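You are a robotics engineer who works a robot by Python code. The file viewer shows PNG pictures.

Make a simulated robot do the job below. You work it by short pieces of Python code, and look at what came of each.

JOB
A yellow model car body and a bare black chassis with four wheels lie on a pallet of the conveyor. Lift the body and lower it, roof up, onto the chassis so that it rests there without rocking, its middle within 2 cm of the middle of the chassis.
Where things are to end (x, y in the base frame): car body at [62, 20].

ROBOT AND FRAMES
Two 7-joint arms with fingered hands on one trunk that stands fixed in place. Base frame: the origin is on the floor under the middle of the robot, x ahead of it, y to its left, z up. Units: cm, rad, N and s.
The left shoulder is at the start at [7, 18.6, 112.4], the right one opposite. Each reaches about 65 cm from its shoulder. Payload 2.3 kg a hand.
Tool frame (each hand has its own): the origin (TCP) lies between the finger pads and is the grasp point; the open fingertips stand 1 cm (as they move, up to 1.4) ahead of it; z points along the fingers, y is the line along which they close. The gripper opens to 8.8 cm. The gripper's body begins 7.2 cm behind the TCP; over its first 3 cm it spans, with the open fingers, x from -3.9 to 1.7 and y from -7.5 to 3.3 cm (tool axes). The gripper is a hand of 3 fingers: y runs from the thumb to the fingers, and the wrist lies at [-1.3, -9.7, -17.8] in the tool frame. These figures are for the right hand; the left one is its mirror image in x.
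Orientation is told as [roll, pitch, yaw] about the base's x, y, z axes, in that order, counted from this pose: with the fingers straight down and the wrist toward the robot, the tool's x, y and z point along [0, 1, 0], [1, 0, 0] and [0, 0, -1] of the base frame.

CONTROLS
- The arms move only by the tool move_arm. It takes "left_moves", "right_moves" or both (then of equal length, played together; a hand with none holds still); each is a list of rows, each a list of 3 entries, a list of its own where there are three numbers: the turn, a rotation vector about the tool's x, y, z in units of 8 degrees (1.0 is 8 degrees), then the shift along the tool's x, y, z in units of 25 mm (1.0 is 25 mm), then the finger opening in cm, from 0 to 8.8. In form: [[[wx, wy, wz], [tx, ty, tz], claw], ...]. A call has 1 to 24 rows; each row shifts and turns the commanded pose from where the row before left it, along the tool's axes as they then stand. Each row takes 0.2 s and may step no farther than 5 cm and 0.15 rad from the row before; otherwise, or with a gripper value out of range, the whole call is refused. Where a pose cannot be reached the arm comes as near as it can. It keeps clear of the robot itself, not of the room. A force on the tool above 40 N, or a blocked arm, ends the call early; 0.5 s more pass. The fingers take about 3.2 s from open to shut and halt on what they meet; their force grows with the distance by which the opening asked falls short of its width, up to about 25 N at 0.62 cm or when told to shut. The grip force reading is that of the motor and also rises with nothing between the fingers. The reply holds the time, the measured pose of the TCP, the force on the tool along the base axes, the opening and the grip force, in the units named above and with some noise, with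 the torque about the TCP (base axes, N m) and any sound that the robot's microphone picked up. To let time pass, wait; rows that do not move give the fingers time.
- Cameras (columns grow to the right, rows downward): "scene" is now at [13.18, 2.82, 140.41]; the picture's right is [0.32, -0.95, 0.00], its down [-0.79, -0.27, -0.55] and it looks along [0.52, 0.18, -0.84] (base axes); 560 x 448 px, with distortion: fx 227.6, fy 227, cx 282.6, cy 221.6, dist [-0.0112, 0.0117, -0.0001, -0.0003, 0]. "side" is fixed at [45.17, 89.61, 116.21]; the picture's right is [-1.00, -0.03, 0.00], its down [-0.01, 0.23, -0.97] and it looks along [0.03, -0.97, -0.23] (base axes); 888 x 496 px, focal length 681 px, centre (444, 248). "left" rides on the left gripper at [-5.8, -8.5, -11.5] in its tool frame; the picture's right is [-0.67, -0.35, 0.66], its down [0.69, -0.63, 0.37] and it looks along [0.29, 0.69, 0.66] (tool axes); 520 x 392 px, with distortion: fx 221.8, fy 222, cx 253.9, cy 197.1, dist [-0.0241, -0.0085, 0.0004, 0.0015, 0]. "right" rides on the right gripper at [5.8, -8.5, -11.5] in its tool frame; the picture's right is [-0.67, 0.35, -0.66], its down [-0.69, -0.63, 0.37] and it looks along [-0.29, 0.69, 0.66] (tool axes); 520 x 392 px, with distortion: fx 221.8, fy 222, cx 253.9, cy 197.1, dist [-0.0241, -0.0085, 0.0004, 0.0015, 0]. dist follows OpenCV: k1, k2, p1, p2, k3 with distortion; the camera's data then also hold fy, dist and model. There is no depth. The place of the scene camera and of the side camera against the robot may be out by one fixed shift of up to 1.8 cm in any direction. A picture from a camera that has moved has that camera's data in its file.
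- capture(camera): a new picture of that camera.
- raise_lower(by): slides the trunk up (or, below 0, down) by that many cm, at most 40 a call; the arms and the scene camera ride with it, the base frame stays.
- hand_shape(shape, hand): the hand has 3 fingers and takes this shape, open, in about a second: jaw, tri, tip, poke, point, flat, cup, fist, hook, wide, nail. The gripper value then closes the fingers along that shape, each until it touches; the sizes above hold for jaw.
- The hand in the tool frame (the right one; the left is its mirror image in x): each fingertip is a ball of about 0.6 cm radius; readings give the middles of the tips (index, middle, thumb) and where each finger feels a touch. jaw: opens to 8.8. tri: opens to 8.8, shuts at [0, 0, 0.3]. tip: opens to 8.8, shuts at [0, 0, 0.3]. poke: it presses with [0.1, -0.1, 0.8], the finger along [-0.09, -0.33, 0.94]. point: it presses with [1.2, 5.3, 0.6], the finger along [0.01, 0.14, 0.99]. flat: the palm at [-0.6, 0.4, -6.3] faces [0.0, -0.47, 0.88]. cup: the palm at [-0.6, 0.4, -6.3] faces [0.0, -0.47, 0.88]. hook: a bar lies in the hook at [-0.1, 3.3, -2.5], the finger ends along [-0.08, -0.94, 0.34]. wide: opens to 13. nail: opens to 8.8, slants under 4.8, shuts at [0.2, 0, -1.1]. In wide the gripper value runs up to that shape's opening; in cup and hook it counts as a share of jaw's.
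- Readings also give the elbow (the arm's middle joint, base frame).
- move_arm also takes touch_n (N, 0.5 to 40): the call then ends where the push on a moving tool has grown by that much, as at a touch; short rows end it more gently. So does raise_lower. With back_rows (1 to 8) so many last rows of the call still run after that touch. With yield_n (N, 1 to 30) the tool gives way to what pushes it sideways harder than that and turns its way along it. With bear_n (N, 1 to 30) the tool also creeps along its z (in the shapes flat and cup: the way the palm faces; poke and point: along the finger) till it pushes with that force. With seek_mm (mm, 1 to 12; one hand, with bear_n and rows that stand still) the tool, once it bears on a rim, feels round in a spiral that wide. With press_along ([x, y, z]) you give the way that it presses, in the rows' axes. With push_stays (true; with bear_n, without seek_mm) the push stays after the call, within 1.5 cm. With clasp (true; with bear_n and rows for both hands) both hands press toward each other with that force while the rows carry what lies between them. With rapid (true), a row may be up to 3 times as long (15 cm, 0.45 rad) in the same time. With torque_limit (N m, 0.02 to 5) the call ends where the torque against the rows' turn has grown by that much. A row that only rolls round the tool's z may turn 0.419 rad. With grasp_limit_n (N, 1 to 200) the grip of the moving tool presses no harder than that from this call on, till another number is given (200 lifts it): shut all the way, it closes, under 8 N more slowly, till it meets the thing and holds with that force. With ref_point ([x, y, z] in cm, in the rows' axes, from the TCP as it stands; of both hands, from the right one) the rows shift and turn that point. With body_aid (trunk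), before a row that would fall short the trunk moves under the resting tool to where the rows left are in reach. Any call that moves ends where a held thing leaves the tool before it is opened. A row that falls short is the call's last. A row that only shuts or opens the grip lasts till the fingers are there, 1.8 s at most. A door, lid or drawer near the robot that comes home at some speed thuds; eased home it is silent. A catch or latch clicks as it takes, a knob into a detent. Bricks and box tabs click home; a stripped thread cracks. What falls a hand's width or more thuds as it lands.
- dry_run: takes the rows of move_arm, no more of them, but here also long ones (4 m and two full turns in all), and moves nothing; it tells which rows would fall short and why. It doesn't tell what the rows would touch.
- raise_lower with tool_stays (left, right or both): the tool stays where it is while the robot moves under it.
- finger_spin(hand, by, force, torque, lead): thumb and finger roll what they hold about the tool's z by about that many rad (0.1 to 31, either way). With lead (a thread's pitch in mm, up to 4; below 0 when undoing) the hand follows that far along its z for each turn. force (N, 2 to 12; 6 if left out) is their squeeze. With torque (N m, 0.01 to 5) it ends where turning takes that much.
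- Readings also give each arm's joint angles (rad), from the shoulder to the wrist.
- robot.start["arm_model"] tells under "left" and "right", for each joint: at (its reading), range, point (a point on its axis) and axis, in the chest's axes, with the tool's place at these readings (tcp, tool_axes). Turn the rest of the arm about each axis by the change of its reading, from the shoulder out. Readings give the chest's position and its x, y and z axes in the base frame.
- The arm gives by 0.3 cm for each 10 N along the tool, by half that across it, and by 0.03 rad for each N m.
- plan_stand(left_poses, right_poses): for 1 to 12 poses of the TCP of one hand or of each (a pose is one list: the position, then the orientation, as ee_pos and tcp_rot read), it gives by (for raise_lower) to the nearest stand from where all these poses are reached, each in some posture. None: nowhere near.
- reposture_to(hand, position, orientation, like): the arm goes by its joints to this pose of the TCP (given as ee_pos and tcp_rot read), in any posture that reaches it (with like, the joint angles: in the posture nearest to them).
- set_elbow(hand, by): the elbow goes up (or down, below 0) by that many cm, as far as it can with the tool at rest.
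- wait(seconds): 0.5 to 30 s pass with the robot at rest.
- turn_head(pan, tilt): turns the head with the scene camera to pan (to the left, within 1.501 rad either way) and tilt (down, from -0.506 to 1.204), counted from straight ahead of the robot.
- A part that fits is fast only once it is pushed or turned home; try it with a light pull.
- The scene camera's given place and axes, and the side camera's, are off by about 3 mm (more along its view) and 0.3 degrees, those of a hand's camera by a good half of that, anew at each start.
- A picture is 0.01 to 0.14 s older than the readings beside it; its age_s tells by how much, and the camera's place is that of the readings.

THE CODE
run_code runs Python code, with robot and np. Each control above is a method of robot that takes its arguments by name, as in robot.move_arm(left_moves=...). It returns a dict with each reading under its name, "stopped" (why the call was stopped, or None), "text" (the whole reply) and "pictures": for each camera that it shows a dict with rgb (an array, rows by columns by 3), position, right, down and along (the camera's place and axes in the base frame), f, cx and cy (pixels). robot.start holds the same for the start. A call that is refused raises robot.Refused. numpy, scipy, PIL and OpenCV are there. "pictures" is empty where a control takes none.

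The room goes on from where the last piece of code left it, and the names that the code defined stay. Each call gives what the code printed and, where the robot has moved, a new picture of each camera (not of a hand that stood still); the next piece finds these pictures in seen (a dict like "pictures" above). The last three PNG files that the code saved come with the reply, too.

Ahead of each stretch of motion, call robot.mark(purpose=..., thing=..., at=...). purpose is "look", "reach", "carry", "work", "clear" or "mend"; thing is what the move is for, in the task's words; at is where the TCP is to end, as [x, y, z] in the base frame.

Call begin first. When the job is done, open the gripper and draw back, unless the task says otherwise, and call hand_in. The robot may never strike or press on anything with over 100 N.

Request:
begin()

```text
The code runs in /workdir/runs/start0.
time: 0.0
left_ee_pos: [30.64, 33.73, 110.48]
left_tcp_rot: [0.0, 0.002, -0.002]
left_ft_force: [-0.2, 0.7, -0.3]
left_ft_torque: [0.03, -0.01, -0.02]
left_finger_gap: 8.73
left_grip_force: 0.0
left_shape: jaw
left_fingertips: [[-0.51, 4.92, 0.2], [0.86, 5.01, 0.33], [-0.01, -4.97, 0.09]]
left_joint angles: [2.609, -0.304, -1.405, 2.089, -1.876, 1.353, 1.421]
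left_elbow: [18.53, 13.87, 131.47]
right_ee_pos: [39.07, 3.97, 103.87]
right_tcp_rot: [-0.001, 0.004, 0.002]
right_ft_force: [-0.7, -0.7, 0.2]
right_ft_torque: [0.05, 0.0, 0.03]
right_finger_gap: 8.74
right_grip_force: 0.1
right_shape: jaw
right_fingertips: [[0.51, 4.89, 0.25], [-0.86, 4.96, 0.32], [-0.02, -4.97, 0.08]]
right_joint angles: [2.402, 0.005, 1.124, 1.759, 1.682, 1.101, -1.456]
right_elbow: [23.13, -16.5, 128.72]
trunk travel left (down, up): [-68.2, 15.8]
chest position: [0.45, 0.29, 112.79]
chest axes: [[1.0, 0.0, -0.004], [0.0, 1.0, -0.0016], [0.004, 0.0016, 1.0]]
head pan, tilt: [0.328, 0.984]
at 0 s; pictures: scene, right, left, side
```

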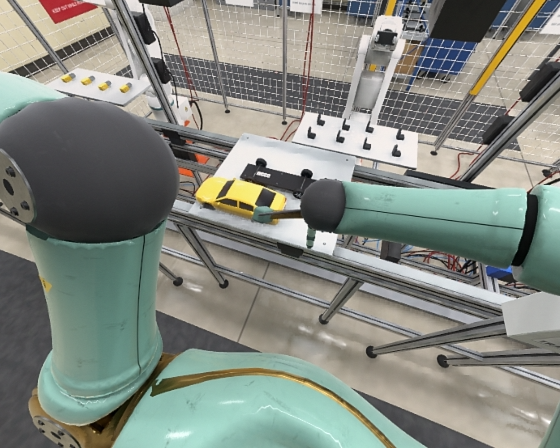

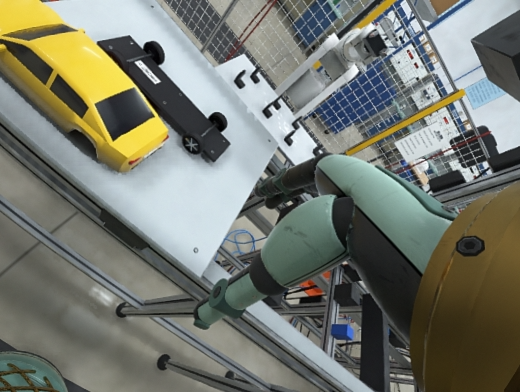

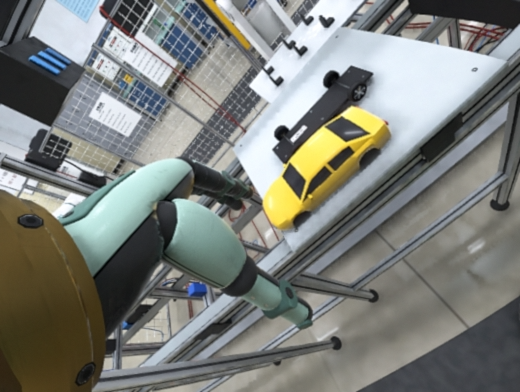

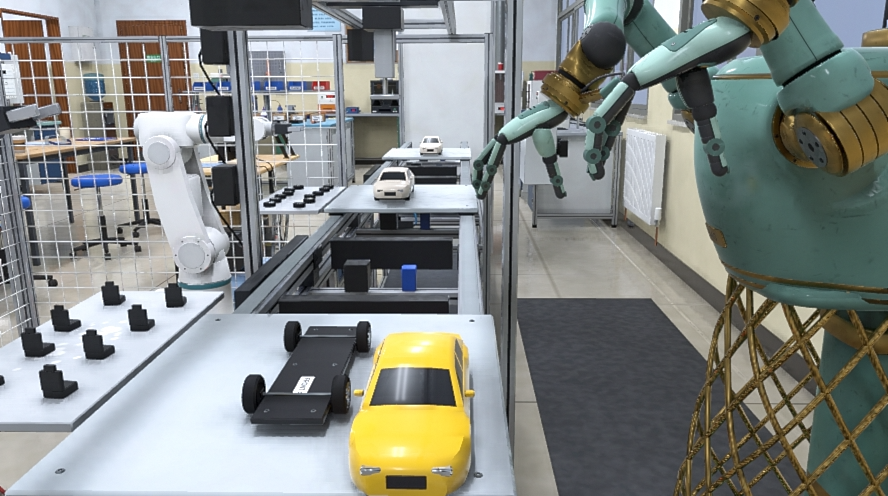

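```python
import cv2, os
from PIL import Image
P=robot.start['pictures']
for k,v in P.items():
    print(k,{a:b for a,b in v.items() if a!='rgb'}, v['rgb'].shape)
    Image.fromarray(v['rgb']).save(f's_{k}.jpg',quality=98)
def crop(p,box,s,name,grid=True):
    im=p['rgb'] if isinstance(p,dict) else p
    x0,y0,x1,y1=box
    c=cv2.resize(im[y0:y1,x0:x1],None,fx=s,fy=s,interpolation=cv2.INTER_CUBIC).copy()
    if grid:
        for x in range((x0+19)//20*20,x1,20):
            X=int((x-x0+.5)*s); cv2.line(c,(X,0),(X,8),(255,0,0),1); cv2.putText(c,str(x),(X-12,20),0,0.4,(255,0,0),1)
        for y in range((y0+19)//20*20,y1,20):
            Y=int((y-y0+.5)*s); cv2.line(c,(0,Y),(8,Y),(255,0,0),1); cv2.putText(c,str(y),(10,Y+4),0,0.4,(255,0,0),1)
    Image.fromarray(c).save(name)
crop(P['scene'],(180,125,360,260),6,'a.png')
crop(P['side'],(220,300,520,496),4,'b.png')
crop(P['left'],(230,40,420,250),5,'c.png')
print(robot.start.keys())
print(robot.start['arm_model'])
```

```text
scene {'position': array([ 13.18,   2.82, 140.41]), 'right': array([ 3.225e-01, -9.466e-01,  3.000e-04]), 'down': array([-0.7907, -0.2696, -0.5496]), 'along': array([ 0.5203,  0.1771, -0.8354]), 'f': 227.6, 'cx': 282.6, 'cy': 221.6, 'fy': 227.0, 'dist': array([-0.0112,  0.0117, -0.0001, -0.0003,  0.    ]), 'model': 'radial', 'age_s': 0.097} (448, 560, 3)
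right {'position': array([ 30.47,   9.8 , 115.36]), 'right': array([ 0.3513, -0.6695,  0.6546]), 'down': array([-0.6291, -0.6865, -0.3646]), 'along': array([ 0.6935, -0.2837, -0.6624]), 'f': 221.8, 'cx': 253.9, 'cy': 197.1, 'fy': 222.0, 'dist': array([-0.0241, -0.0085,  0.0004,  0.0015,  0.    ]), 'model': 'radial', 'age_s': 0.08} (392, 520, 3)
left {'position': array([ 22.08,  27.85, 121.88]), 'right': array([-0.348 , -0.6703, -0.6554]), 'down': array([-0.6306,  0.6847, -0.3654]), 'along': array([ 0.6937,  0.2862, -0.661 ]), 'f': 221.8, 'cx': 253.9, 'cy': 197.1, 'fy': 222.0, 'dist': array([-0.0241, -0.0085,  0.0004,  0.0015,  0.    ]), 'model': 'radial', 'age_s': 0.084} (392, 520, 3)
side {'position': array([ 45.17,  89.61, 116.21]), 'right': array([-0.9996, -0.0266,  0.    ]), 'down': array([-0.0062,  0.2329, -0.9725]), 'along': array([ 0.0258, -0.9721, -0.233 ]), 'f': 681.4, 'cx': 444.0, 'cy': 248.0, 'age_s': 0.07} (496, 888, 3)
dict_keys(['stopped', 'text', 'time', 'left_ee_pos', 'left_tcp_rot', 'left_ft_force', 'left_ft_torque', 'left_finger_gap', 'left_grip_force', 'left_shape', 'left_fingertips', 'left_joint angles', 'left_elbow', 'right_ee_pos', 'right_tcp_rot', 'right_ft_force', 'right_ft_torque', 'right_finger_gap', 'right_grip_force', 'right_shape', 'right_fingertips', 'right_joint angles', 'right_elbow', 'trunk travel left (down, up)', 'chest position', 'chest axes', 'head pan, tilt', 'pictures', 'arm_model'])
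{'left': {'at': [2.60839, -0.30439, -1.40516, 2.08916, -1.8764, 1.35298, 1.42052], 'range': [[-1.15192, 2.96706], [-0.40143, 2.56563], [-2.56563, 2.56563], [0.03491, 2.51327], [-2.86234, 2.86234], [-2.00713, 2.00713], [-3.00197, 3.00197]], 'point': [[6.56, 13.04, -0.38], [6.56, 18.41, -0.37], [9.86, 16.35, 5.28], [18.25, 13.69, 18.86], [19.64, 20.7, 18.97], [19.85, 34.57, 15.27], [23.19, 34.59, 10.9]], 'axis': [[0.0, -1.0, -0.0016], [-0.8632, -0.0008, 0.5048], [-0.4816, 0.301, -0.8231], [-0.8265, 0.1564, 0.5408], [-0.0146, -0.9663, 0.2571], [-0.7853, -0.1481, -0.6011], [-0.6074, -0.0031, 0.7944]], 'slides': [False, False, False, False, False, False, False], 'tcp': [29.67, 33.37, -2.44], 'tool_axes': [[-0.0005, 1.0, 0.0035], [1.0, 0.0005, 0.007], [0.007, 0.0035, -1.0]]}, 'right': {'at': [2.4021, 0.00559, 1.12452, 1.75929, 1.68267, 1.102, -1.4563], 'range': [[-1.15192, 2.96706], [-0.40143, 2.56563], [-2.56563, 2.56563], [0.03491, 2.51327], [-2.86234, 2.86234], [-2.00713, 2.00713], [-3.00197, 3.00197]], 'point': [[6.56, -13.4, -0.42], [6.56, -18.77, -0.43], [11.16, -18.82, 4.66], [22.65, -16.85, 15.88], [25.61, -10.48, 14.6], [28.36, 2.27, 8.6], [31.7, 2.29, 4.22]], 'axis': [[0.0, -1.0, -0.0016], [0.7415, 0.0011, -0.671], [0.671, -0.0068, 0.7414], [-0.6672, 0.4306, 0.6078], [0.1919, 0.8878, -0.4183], [-0.7896, -0.1134, -0.603], [0.6066, 0.0032, -0.795]], 'slides': [False, False, False, False, False, False, False], 'tcp': [38.16, 3.61, -9.12], 'tool_axes': [[-0.0013, 1.0, 0.003], [1.0, 0.0013, 0.006], [0.006, 0.003, -1.0]]}}
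at 0 s; pictures: a.png, b.png, c.png
```

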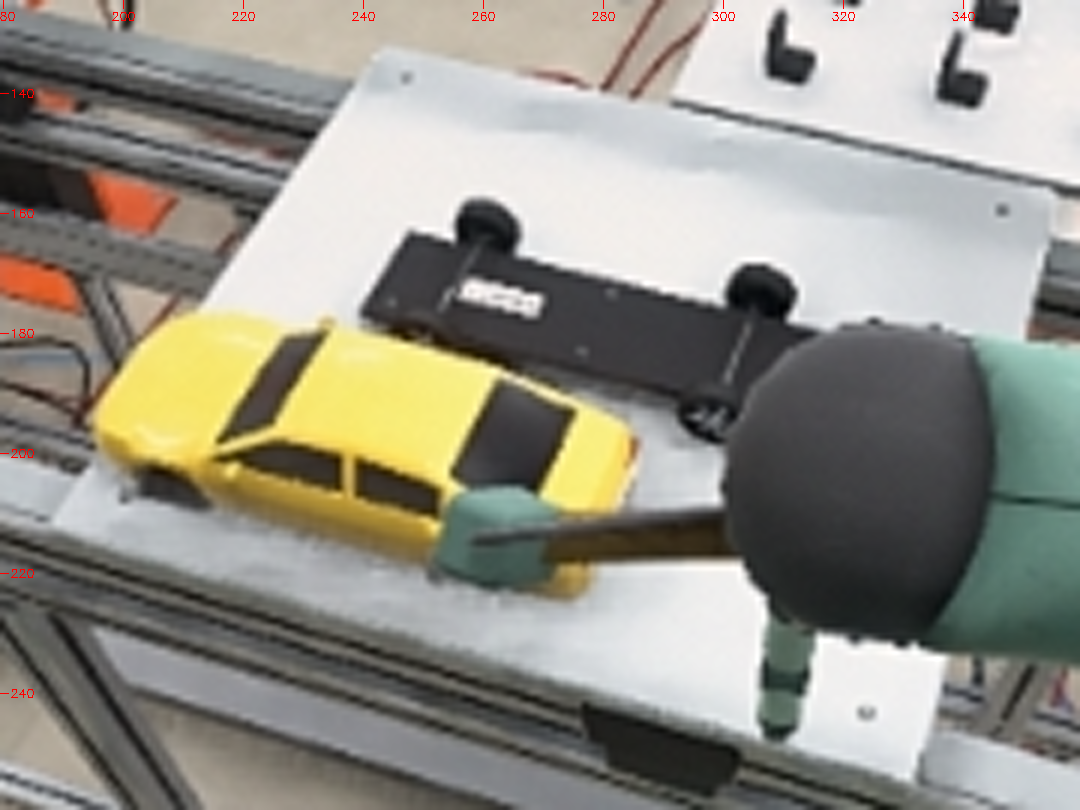

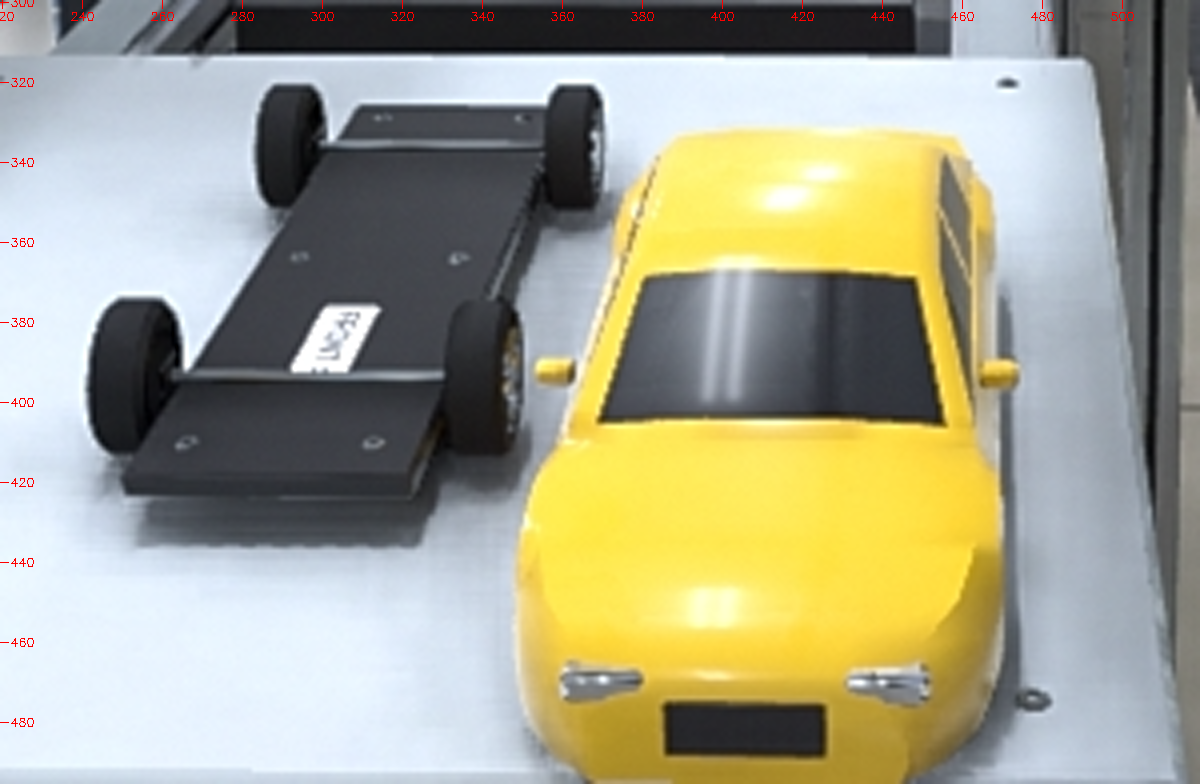

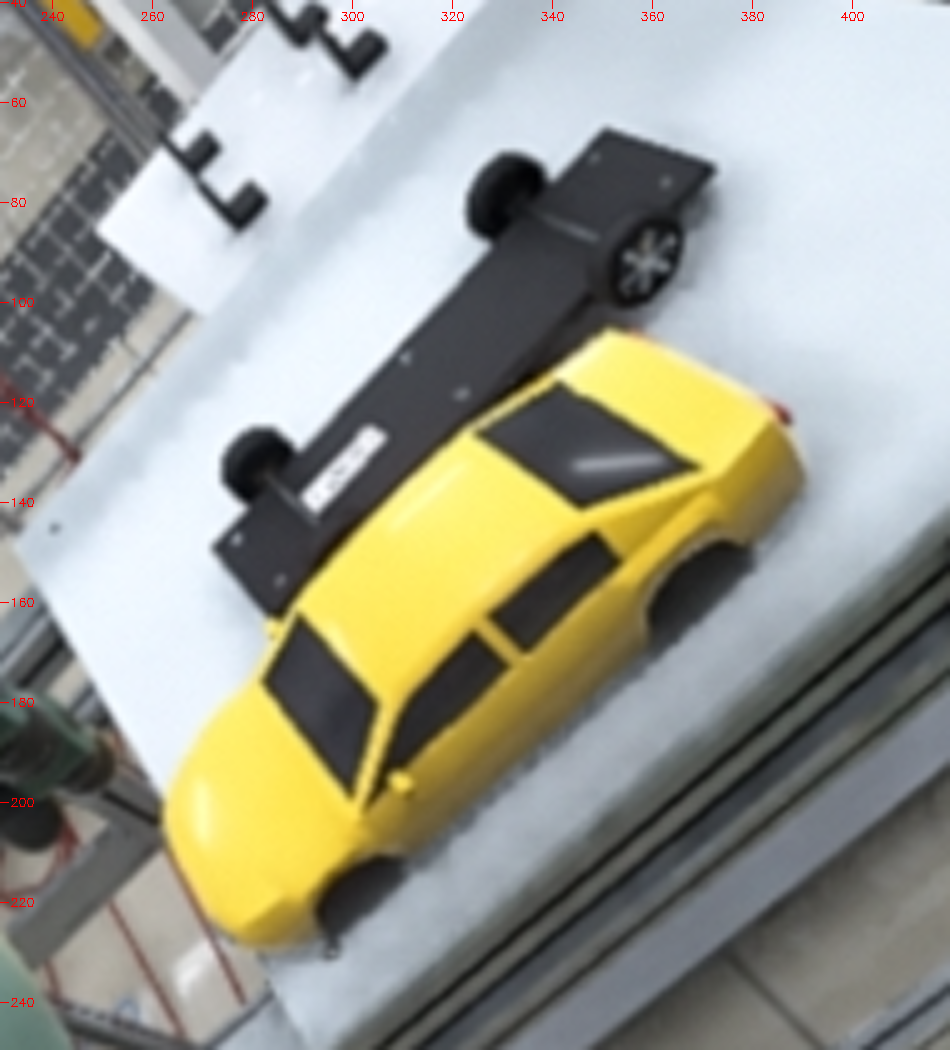

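```python
crop(P['right'],(0,0,250,200),5,'a.png')
crop(P['right'],(100,100,320,290),5,'b.png')
crop(P['side'],(0,290,260,496),4,'c.png')
```

```text
at 0 s; pictures: a.png, b.png, c.png
```

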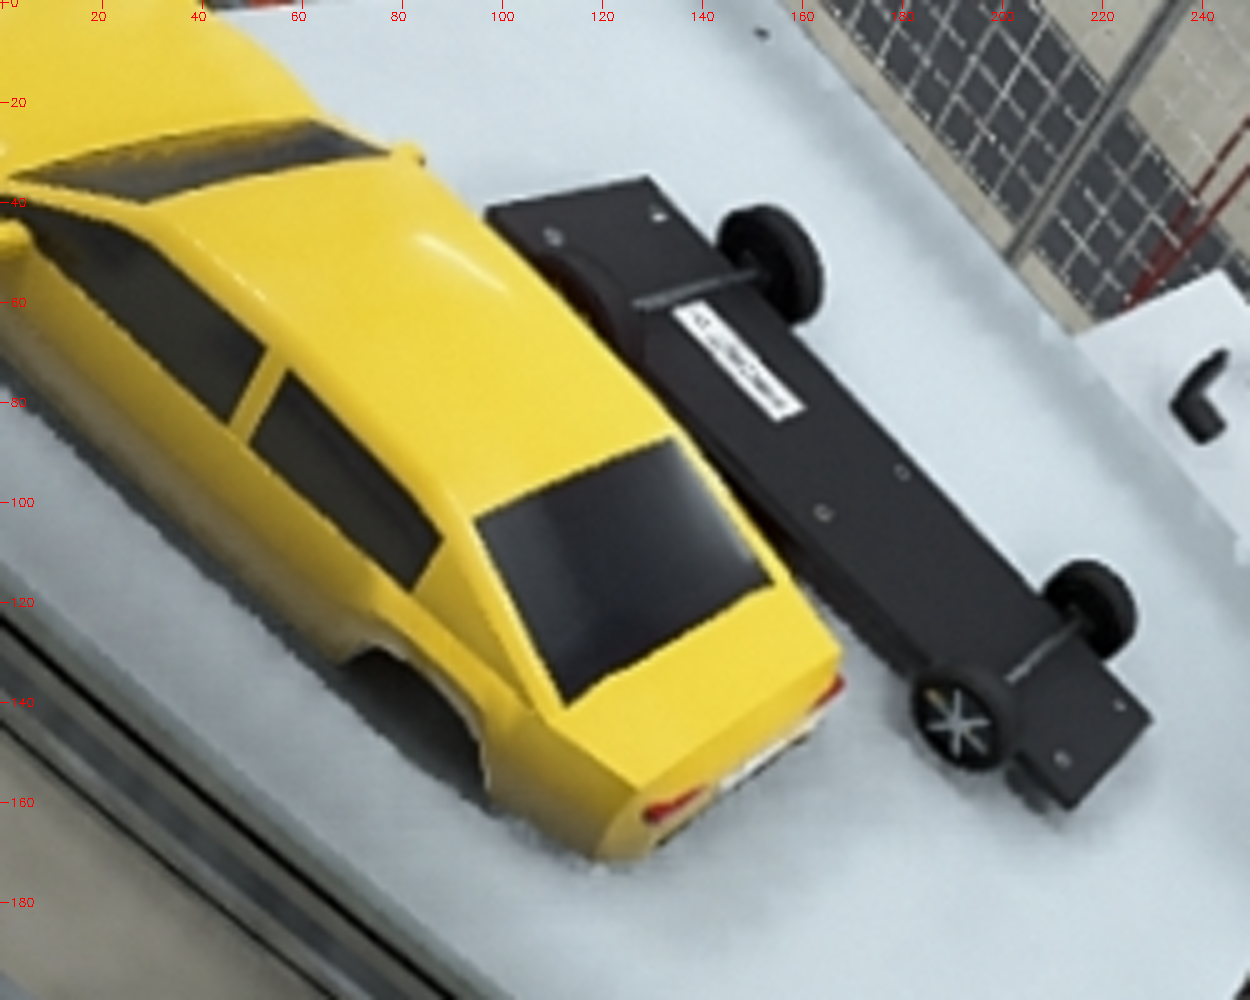

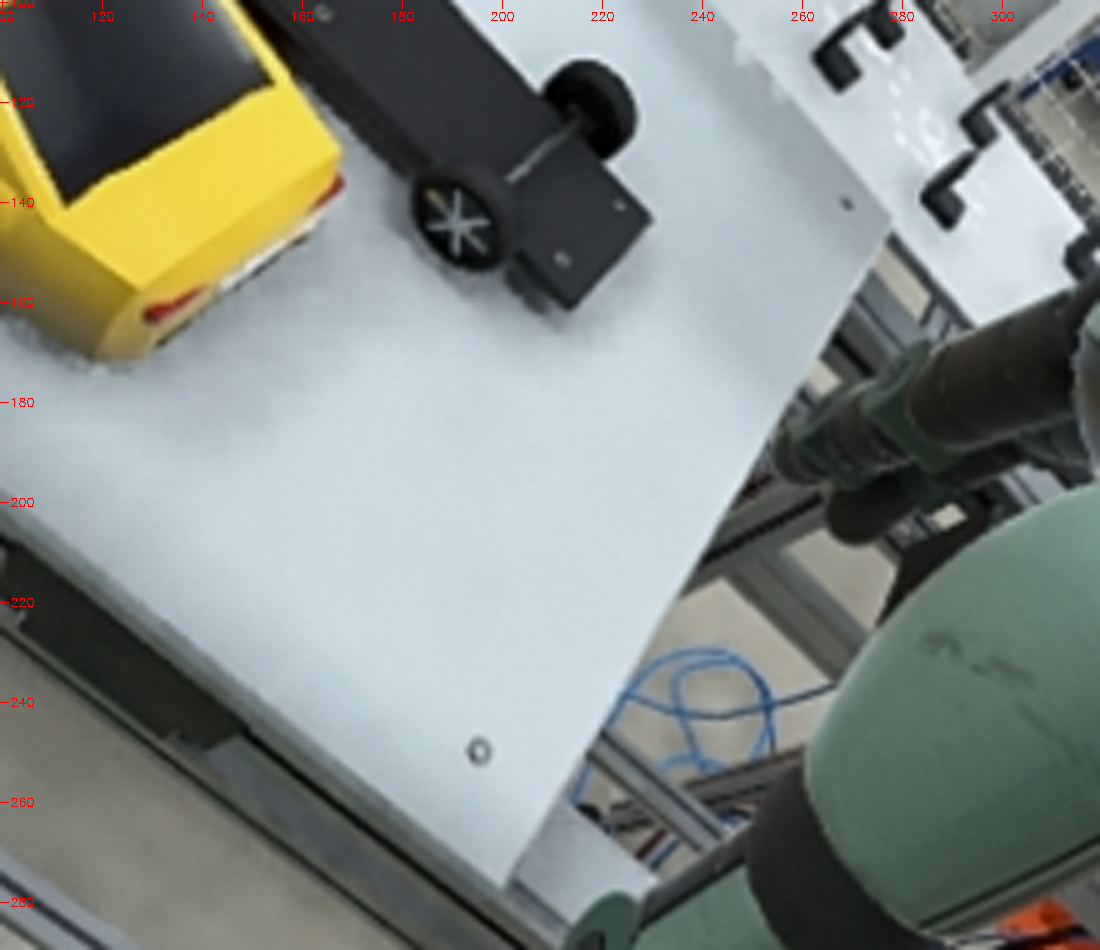

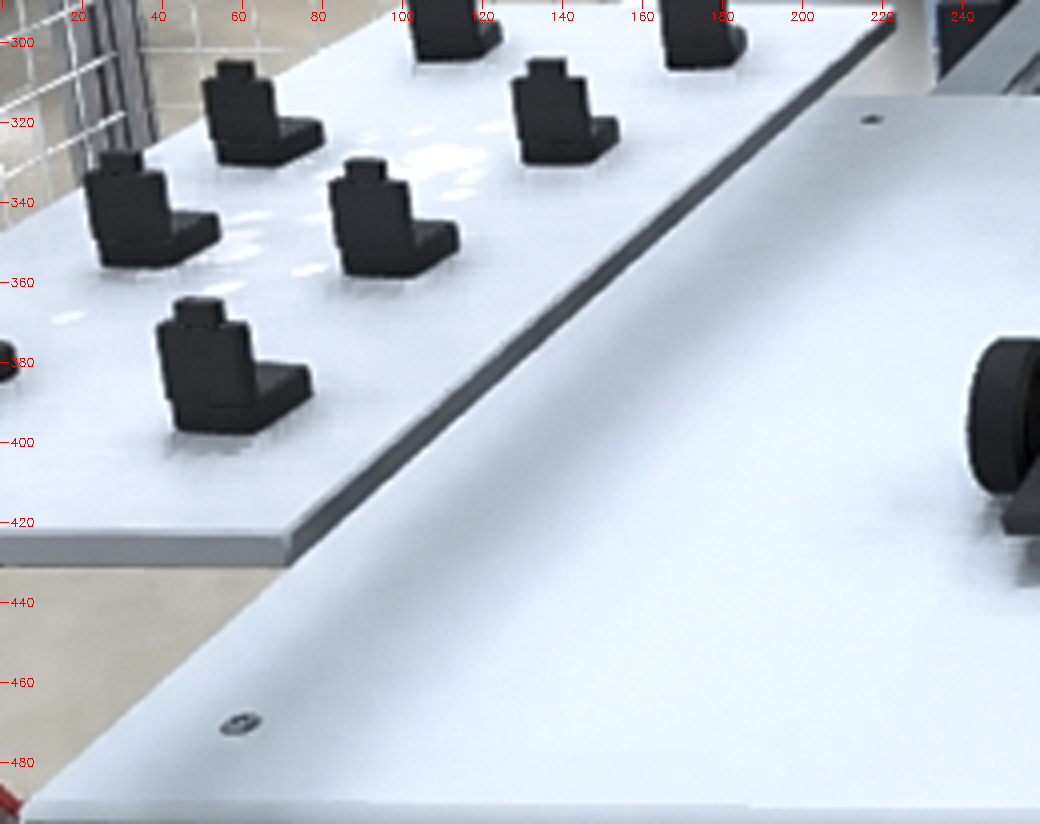

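```python
from scipy.optimize import least_squares
from scipy.spatial.transform import Rotation as Rot
def cam(p): 
    R=np.array([p['right'],p['down'],p['along']],float); u,s,vt=np.linalg.svd(R); R=u@vt
    return dict(C=np.array(p['position'],float),R=R,K=np.array([[p['f'],0,p['cx']],[0,p.get('fy',p['f']),p['cy']],[0,0,1]],float),d=np.array(p.get('dist',np.zeros(5)),float))
def proj(c,X):
    X=np.atleast_2d(np.array(X,float)); Y=(X-c['C'])@c['R'].T
    return cv2.projectPoints(Y,np.zeros(3),np.zeros(3),c['K'],c['d'])[0].reshape(-1,2)
def ray(c,uv):
    n=cv2.undistortPoints(np.array([[uv]],float),c['K'],c['d'])[0,0]
    d=c['R'].T@np.array([n[0],n[1],1]); return d/np.linalg.norm(d)
def onz(c,uv,z):
    d=ray(c,uv); return c['C']+d*(z-c['C'][2])/d[2]
def tri(obs):
    A=np.zeros((3,3));b=np.zeros(3)
    for c,uv in obs:
        d=ray(c,uv);M=np.eye(3)-np.outer(d,d);A+=M;b+=M@c['C']
    return np.linalg.solve(A,b)
def px(x0,y0,s): return lambda X,Y:(x0+X/s-.5,y0+Y/s-.5)
sc=px(180,125,6);sd=px(220,300,4);lf=px(230,40,5);rt=px(0,0,5);rt2=px(100,100,5);sd2=px(0,290,4)
O={
'A':dict(scene=sc(406,77),side=sd2(240,723),left=lf(55,527),right=rt(762,33)),
'B':dict(scene=sc(1002,209),side=sd2(871,119),right=rt2(847,203)),
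'C':dict(scene=sc(866,712),side=sd(1007,82),right=rt2(479,750),left=(475,69.3)),
'D':dict(side=sd(1031,699),left=lf(329,950)),
'FF':dict(scene=sc(410,231),side=sd(122,476),left=lf(212,546),right=rt(648,177)),
'FN':dict(scene=sc(360,310),side=sd(411,477),right=rt(487,210)),
'RF':dict(side=sd(360,105),left=lf(607,127),right=rt(1153,717)),
'RN':dict(left=lf(717,166),right=rt(1070,806)),
's1':dict(side=sd(187,442),left=lf(237,540),right=rt(657,215)),
's2':dict(side=sd(373,442),left=lf(280,580),right=rt(553,237),scene=sc(391,302)),
's3':dict(side=sd(299,257),left=lf(406,357),right=rt(902,471),scene=sc(612,292)),
's4':dict(side=sd(458,258),left=lf(462,393),right=rt(823,513),scene=sc(581,351)),
's5':dict(side=sd(382,118),left=lf(594,157),right=rt(1120,706)),
's6':dict(side=sd(524,119),left=lf(666,181),right=rt(1062,758)),
'hubRN':dict(left=lf(648,263),right=rt(957,724),scene=sc(709,418)),
'wTF':dict(side=sd(648,277),left=lf(299,613),right=rt(390,152),scene=sc(326,332)),
'wTN':dict(side=sd(917,279),left=lf(379,708),right=rt(140,201),scene=sc(272,424)),
'wBF':dict(side=sd(598,421),left=lf(262,680),right=rt(315,119),scene=sc(287,337)),
'wBN':dict(side=sd(945,426),left=lf(353,797),right=rt(8,178),scene=sc(218,442)),
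'rTF':dict(left=lf(476,432),right=rt(674,436),scene=sc(500,379)),
'rTN':dict(left=lf(581,508),right=rt(475,519),scene=sc(451,473)),
'rBF':dict(left=lf(560,381),right=rt(775,582),scene=sc(577,409)),
'rBN':dict(left=lf(700,466),right=rt(566,707)),
'f_tr':dict(left=lf(476,630),right=rt(266,349),scene=sc(342,456)),
'f_br':dict(left=lf(508,664),right=rt(229,424),scene=sc(343,490)),
'r_tf':dict(left=lf(490,614),right=rt(289,369),scene=sc(356,458)),
'r_bf':dict(left=lf(524,652),right=rt(249,441),scene=sc(357,495)),
'r_tr':dict(left=lf(596,530),right=rt(443,541),scene=sc(441,487)),
'r_br':dict(left=lf(620,563),right=rt(413,592)),
'mirN':dict(left=lf(400,783),side=sd(1000,374),scene=sc(229,470)),
'mirF':dict(left=lf(272,628),side=sd(555,371),scene=sc(326,322),right=rt(408,154)),
'tailN':dict(left=lf(772,420),right=rt(640,787)),
'tailF':dict(left=lf(610,329),right=rt(838,652)),
}
C0={k:cam(v) for k,v in P.items()}
names=list(O);cn=list(C0)
X0=np.array([tri([(C0[k],uv) for k,uv in O[n].items()]) for n in names])
def mk(x):
    cs={}
    for i,k in enumerate(cn):
        c=dict(C0[k]); c['C']=c['C']+x[6*i:6*i+3]+(x[24:27] if k in('scene','side') else 0); c['R']=c['R']@Rot.from_rotvec(x[6*i+3:6*i+6]).as_matrix().T; cs[k]=c
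    return cs
def res(x):
    cs=mk(x);X=x[27:].reshape(-1,3);r=[]
    for n,Xi in zip(names,X):
        for k,uv in O[n].items(): r+=list((proj(cs[k],Xi)[0]-uv)/0.5)
    for i,k in enumerate(cn):
        h=k in('left','right')
        r+=list(x[6*i:6*i+3]/(0.17 if h else 0.35))+list(x[6*i+3:6*i+6]/(0.004 if h else .005))
    r+=list(x[24:27]/0.9)
    return np.array(r)
s=least_squares(res,np.r_[np.zeros(27),X0.ravel()],loss='soft_l1')
CS=mk(s.x);XX=dict(zip(names,s.x[27:].reshape(-1,3)))
np.set_printoptions(precision=3,suppress=True)
print(cn,s.x[:24].reshape(4,6),s.x[24:27])
for n in names: print(n,XX[n].round(2),[round(float(np.linalg.norm(proj(CS[k],XX[n])[0]-uv)),1) for k,uv in O[n].items()])
```

```text
['scene', 'right', 'left', 'side'] [[-0.07  -0.013 -0.152  0.     0.003  0.001]
 [ 0.032  0.011 -0.047  0.    -0.    -0.001]
 [-0.058  0.002  0.033 -0.001  0.002  0.003]
 [ 0.186 -0.046  0.233 -0.002 -0.005 -0.001]] [ 0.895 -0.432  0.395]
A [79.67 39.11 85.94] [0.2, 0.1, 0.3, 0.2]
B [79.8   1.22 85.89] [0.1, 0.1, 0.1]
C [44.9   1.19 85.86] [0.2, 0.5, 0.2, 0.4]
D [44.97 39.08 85.92] [0.0, 0.1]
FF [65.63 32.49 87.32] [0.2, 0.0, 0.4, 0.2]
FN [58.98 32.44 87.32] [0.3, 0.0, 0.2]
RF [65.53  7.87 87.41] [0.1, 0.2, 0.3]
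RN [58.8   7.91 87.41] [0.1, 0.1]
s1 [64.5  31.11 87.46] [0.2, 0.9, 0.4]
s2 [60.13 31.06 87.48] [0.3, 0.2, 0.4, 0.2]
s3 [64.52 20.18 87.48] [0.2, 0.3, 0.2, 0.4]
s4 [60.14 20.17 87.46] [0.1, 0.1, 0.0, 0.4]
s5 [64.57  9.15 87.44] [0.1, 0.6, 0.4]
s6 [60.11  9.23 87.49] [0.3, 0.4, 0.2]
hubRN [57.44 12.4  87.71] [0.2, 0.1, 0.5]
wTF [53.6  30.96 91.6 ] [0.2, 0.4, 0.0, 0.2]
wTN [47.42 30.93 91.58] [0.2, 0.7, 0.2, 0.3]
wBF [54.43 34.04 89.55] [0.1, 0.1, 0.4, 0.4]
wBN [46.79 34.08 89.52] [0.4, 0.4, 0.2, 0.9]
rTF [53.47 21.92 91.77] [0.3, 0.4, 0.4]
rTN [47.39 21.92 91.74] [0.0, 0.1, 0.3]
rBF [54.4  18.33 89.61] [0.3, 0.1, 0.3]
rBN [46.86 18.3  89.58] [0.8, 0.5]
f_tr [46.91 26.93 91.6 ] [0.3, 0.3, 0.4]
f_br [46.23 26.95 89.7 ] [0.6, 0.4, 0.2]
r_tf [46.84 26.25 91.77] [0.2, 0.2, 0.1]
r_bf [46.12 26.31 89.86] [0.1, 0.1, 0.3]
r_tr [46.82 22.08 91.13] [0.1, 0.1, 0.5]
r_br [46.39 22.15 89.46] [0.2, 0.1]
mirN [45.54 32.37 89.93] [0.3, 0.0, 0.5]
mirF [55.63 32.31 89.92] [0.4, 0.2, 0.2, 0.2]
tailN [46.66 15.89 89.31] [0.4, 0.3]
tailF [54.4  15.87 89.49] [0.5, 0.4]
at 0 s; pictures: none, as the robot has not moved
```

```python
def ortho(c,im,fn,ur,vr,s=40,name=None):
    us=np.arange(ur[0],ur[1],np.sign(ur[1]-ur[0])/s);vs=np.arange(vr[0],vr[1],np.sign(vr[1]-vr[0])/s)
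    U,V=np.meshgrid(us,vs);X=np.stack(fn(U.ravel(),V.ravel()),1)
    uv=proj(c,X).reshape(*U.shape,2).astype(np.float32)
    o=cv2.remap(im,uv[...,0],uv[...,1],cv2.INTER_CUBIC).copy()
    g=o.copy()
    for u in range(int(np.ceil(min(ur))),int(max(ur))+1):
        X=int(abs(u-ur[0])*s);cv2.line(g,(X,0),(X,o.shape[0]),(255,0,0),1)
    for v in range(int(np.ceil(min(vr))),int(max(vr))+1):
        Y=int(abs(v-vr[0])*s);cv2.line(g,(0,Y),(o.shape[1],Y),(255,0,0),1)
    o=cv2.addWeighted(o,.8,g,.2,0)
    for u in range(int(np.ceil(min(ur))),int(max(ur))+1): cv2.putText(o,str(u),(int(abs(u-ur[0])*s)-8,12),0,.4,(255,0,0),1)
    for v in range(int(np.ceil(min(vr))),int(max(vr))+1): cv2.putText(o,str(v),(2,int(abs(v-vr[0])*s)+4),0,.4,(255,0,0),1)
    if name: Image.fromarray(o).save(name)
    return o
f=lambda u,v:(u*0+45.75,u,v)
Image.fromarray(np.vstack([ortho(CS[k],P[k]['rgb'],f,(44,13),(92,84)) for k in('left','right','scene')])).save('a.png')
f=lambda u,v:(v,u,u*0+87.7)
Image.fromarray(np.vstack([ortho(CS[k],P[k]['rgb'],f,(44,6),(69,43),s=25) for k in('side','scene')])).save('b.png')
crop(P['side'],(330,320,500,496),7,'c.png')
for pit in(0,-.05,-.1,-.15,-.2):
    print(pit,robot.plan_stand(left_poses=[[50.5,28.5,88.3,0,pit,0],[62.3,20.2,89.3,0,pit,0],[62.3,20.2,94,0,pit,0]])['text'])
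```

```text
0 by: None
-0.05 by: None
-0.1 by: None
-0.15 by: None
-0.2 by: None
at 0 s; pictures: scene, side, a.png, b.png, c.png
```

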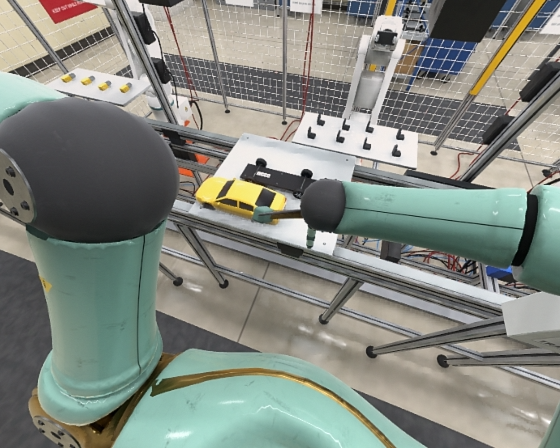

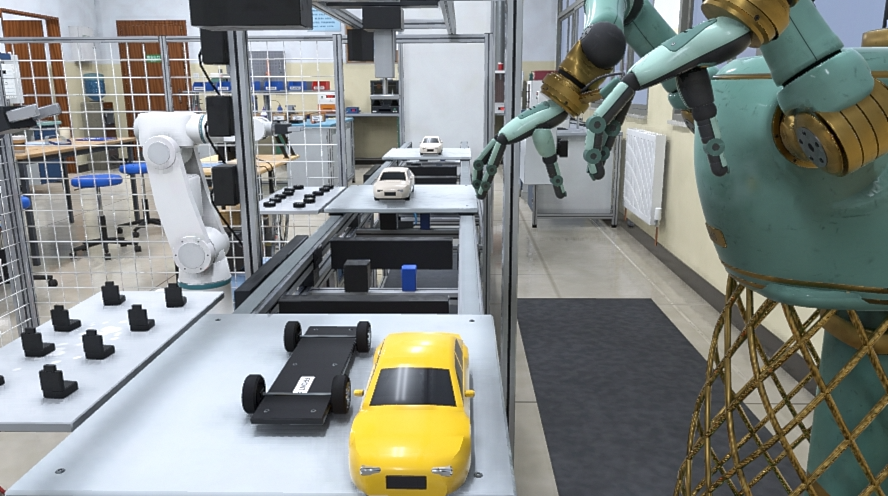

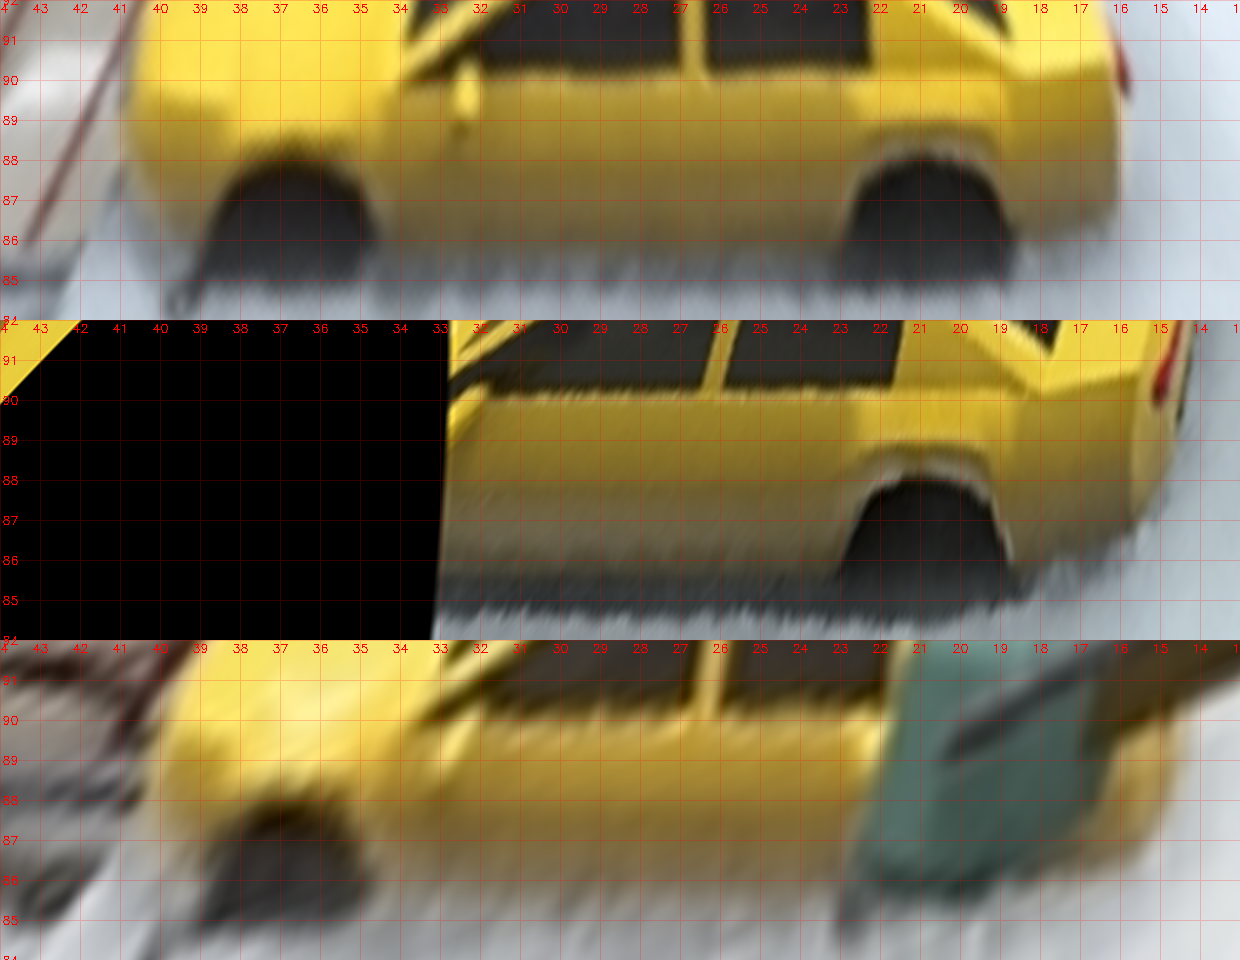

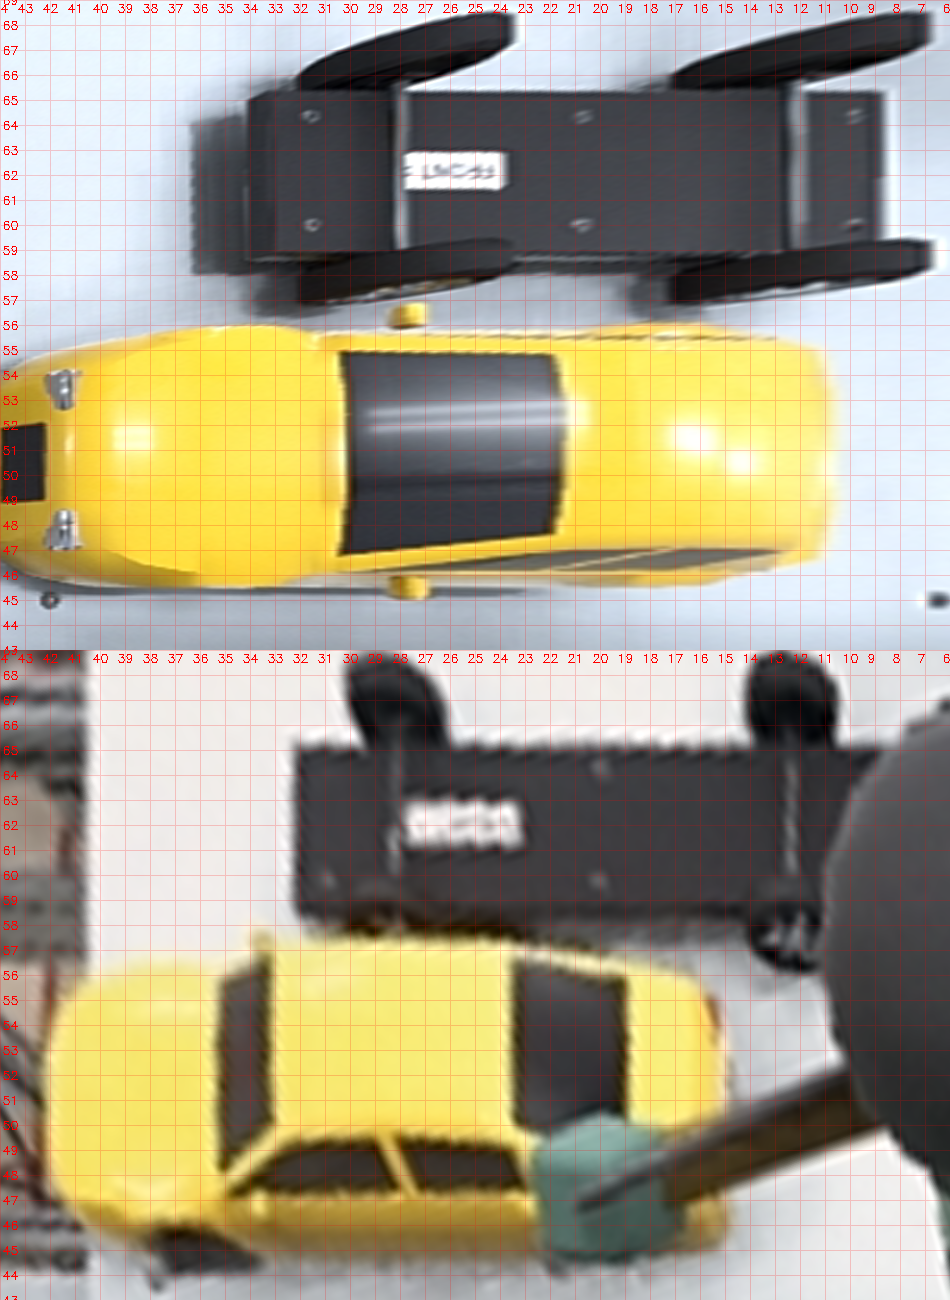

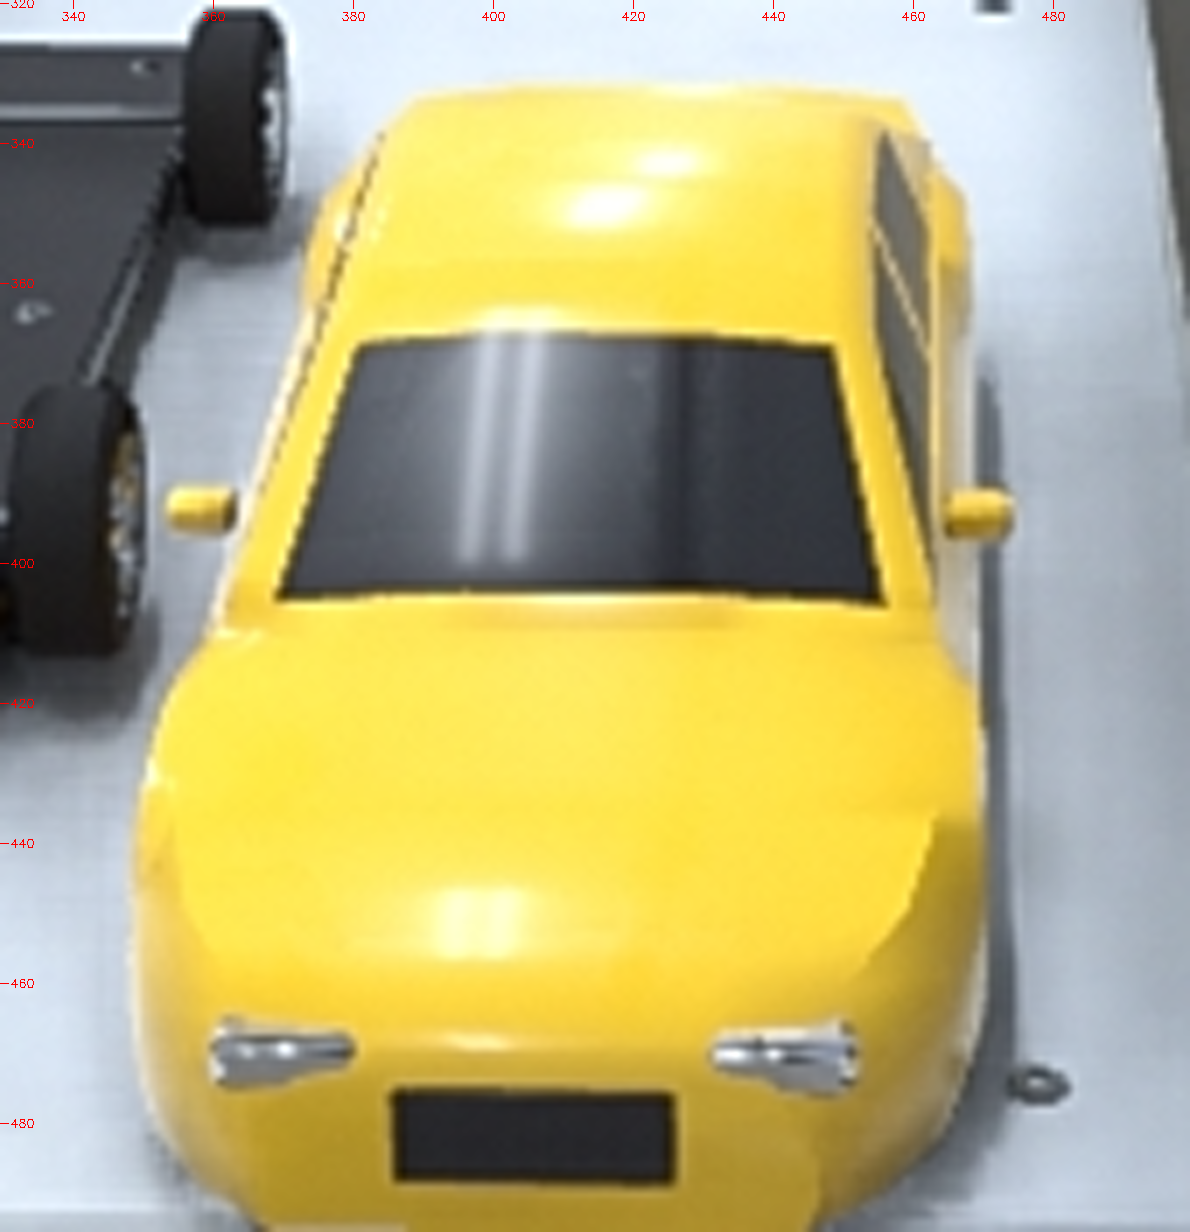

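```python
for pit in(0,-.1,-.2,-.25,-.3,-.35,-.4,-.5,-.6):
    print(pit,[robot.plan_stand(left_poses=[p])['text'] for p in [[50.5,28.5,88.3,0,pit,0],[62.3,20.2,89.3,0,pit,0],[62.3,20.2,93,0,pit,0]]])
AM=robot.start['arm_model']
def fk(q,h='left',chest=None):
    m=AM[h];R=np.eye(3);t=np.zeros(3);pts=[]
    for i in range(7):
        a=np.array(m['axis'][i]);a/=np.linalg.norm(a);p=np.array(m['point'][i])
        pts.append(R@p+t)
        Ri=Rot.from_rotvec(a*(q[i]-m['at'][i])).as_matrix()
        t=t+R@(p-Ri@p);R=R@Ri
    cp=np.array(robot.start['chest position'] if chest is None else chest);CA=np.array(robot.start['chest axes']).T
    return cp+CA@(R@np.array(m['tcp'])+t),CA@R@np.array(m['tool_axes']).T,np.array(pts)@CA.T+cp
q0=np.array(AM['left']['at'])
print(fk(q0))
for e in(0.035,.1,.2,.3,.4,.5,.6,.8):
    q=q0.copy();q[3]=e;pts=fk(q)[2];print(e,np.linalg.norm(pts[5]-pts[1]))
```

```text
0 ['by: 0.0', 'by: None', 'by: None']
-0.1 ['by: 0.0', 'by: None', 'by: None']
-0.2 ['by: 0.0', 'by: None', 'by: None']
-0.25 ['by: 0.0', 'by: -10.0', 'by: 0.0']
-0.3 ['by: 0.0', 'by: -10.0', 'by: 0.0']
-0.35 ['by: 0.0', 'by: -10.0', 'by: 0.0']
-0.4 ['by: 0.0', 'by: -10.0', 'by: -10.0']
-0.5 ['by: 0.0', 'by: -10.0', 'by: -10.0']
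-0.6 ['by: 0.0', 'by: -10.0', 'by: -10.0']
(array([ 30.11 ,  33.656, 110.178]), array([[-0.   ,  1.   ,  0.003],
       [ 1.   ,  0.001,  0.002],
       [ 0.002,  0.003, -1.   ]]), array([[  7.008,  13.329, 112.363],
       [  7.009,  18.699, 112.364],
       [ 10.331,  16.648, 118.004],
       [ 18.775,  14.01 , 131.555],
       [ 20.166,  21.02 , 131.648],
       [ 20.361,  34.884, 127.925],
       [ 23.684,  34.897, 123.542]]))
0.035 44.07464403564707
0.1 44.17590740161104
0.2 44.24071242675445
0.3 44.19511038328404
0.4 44.0392156241122
0.5 43.77341951408541
0.6 43.398389506511435
0.8 42.32466796522365
at 0 s; pictures: scene, side
```

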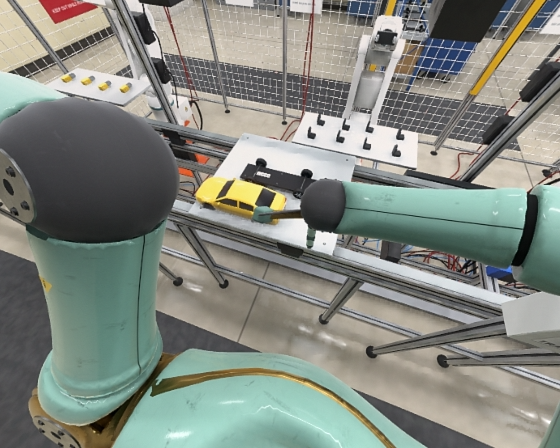

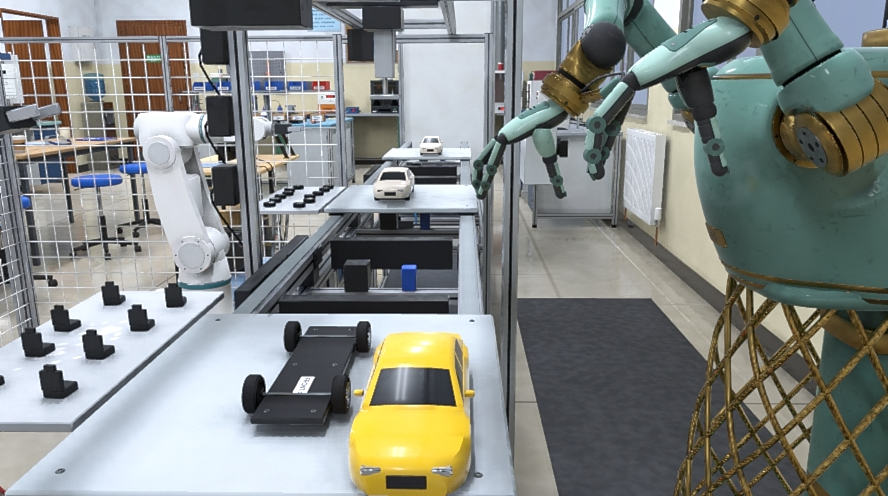

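```python
R0=np.array([[0,1,0],[1,0,0],[0,0,-1]],float).T
def RR(rpy): return Rot.from_euler('xyz',rpy).as_matrix()@R0
def rows_from(p,R,poses):
    out=[]
    for p2,R2,g in poses:
        p2=np.array(p2,float)
        out.append([(Rot.from_matrix(R.T@R2).as_rotvec()/np.radians(8)).tolist(),(R.T@(p2-p)/2.5).tolist(),float(g)]);p,R=p2,R2
    return out
p0=np.array(robot.start['left_ee_pos']);Rs=RR(robot.start['left_tcp_rot'])
for pit in(-.1,-.15,-.18,-.2,-.23,-.26):
    Rg=RR([0,pit,0])
    r=robot.dry_run(left_moves=rows_from(p0,Rs,[([50.6,28.8,97],Rg,8.8),([50.6,28.8,88],Rg,8.8),([50.6,28.8,94],Rg,8.8),([62.3,20.2,94],Rg,8.8),([62.3,20.2,91],Rg,8.8),([62.3,20.2,89],Rg,8.8),([62.3,20.2,98],Rg,8.8)]))
    print(pit,r['text'])
ortho(CS['side'],P['side']['rgb'],lambda u,v:(u,u*0+33.73,v),(40,18),(123,107),s=45,name='a.png');
```

```text
-0.1 every row is in reach
left fingertips at the last pose, as now bent (base frame): [[67.0, 19.7, 98.3], [67.1, 21.1, 98.2], [57.2, 20.2, 97.4]]
-0.15 every row is in reach
left fingertips at the last pose, as now bent (base frame): [[67.0, 19.7, 98.5], [67.1, 21.1, 98.4], [57.2, 20.2, 97.1]]
-0.18 every row is in reach
left fingertips at the last pose, as now bent (base frame): [[67.0, 19.7, 98.7], [67.1, 21.1, 98.6], [57.2, 20.2, 97.0]]
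-0.2 every row is in reach
left fingertips at the last pose, as now bent (base frame): [[67.0, 19.7, 98.8], [67.1, 21.1, 98.7], [57.2, 20.2, 96.9]]
-0.23 every row is in reach
left fingertips at the last pose, as now bent (base frame): [[66.9, 19.7, 98.9], [67.1, 21.1, 98.8], [57.3, 20.2, 96.7]]
-0.26 every row is in reach
left fingertips at the last pose, as now bent (base frame): [[66.9, 19.7, 99.1], [67.0, 21.1, 99.0], [57.3, 20.2, 96.6]]
at 0 s; pictures: scene, side, a.png
```

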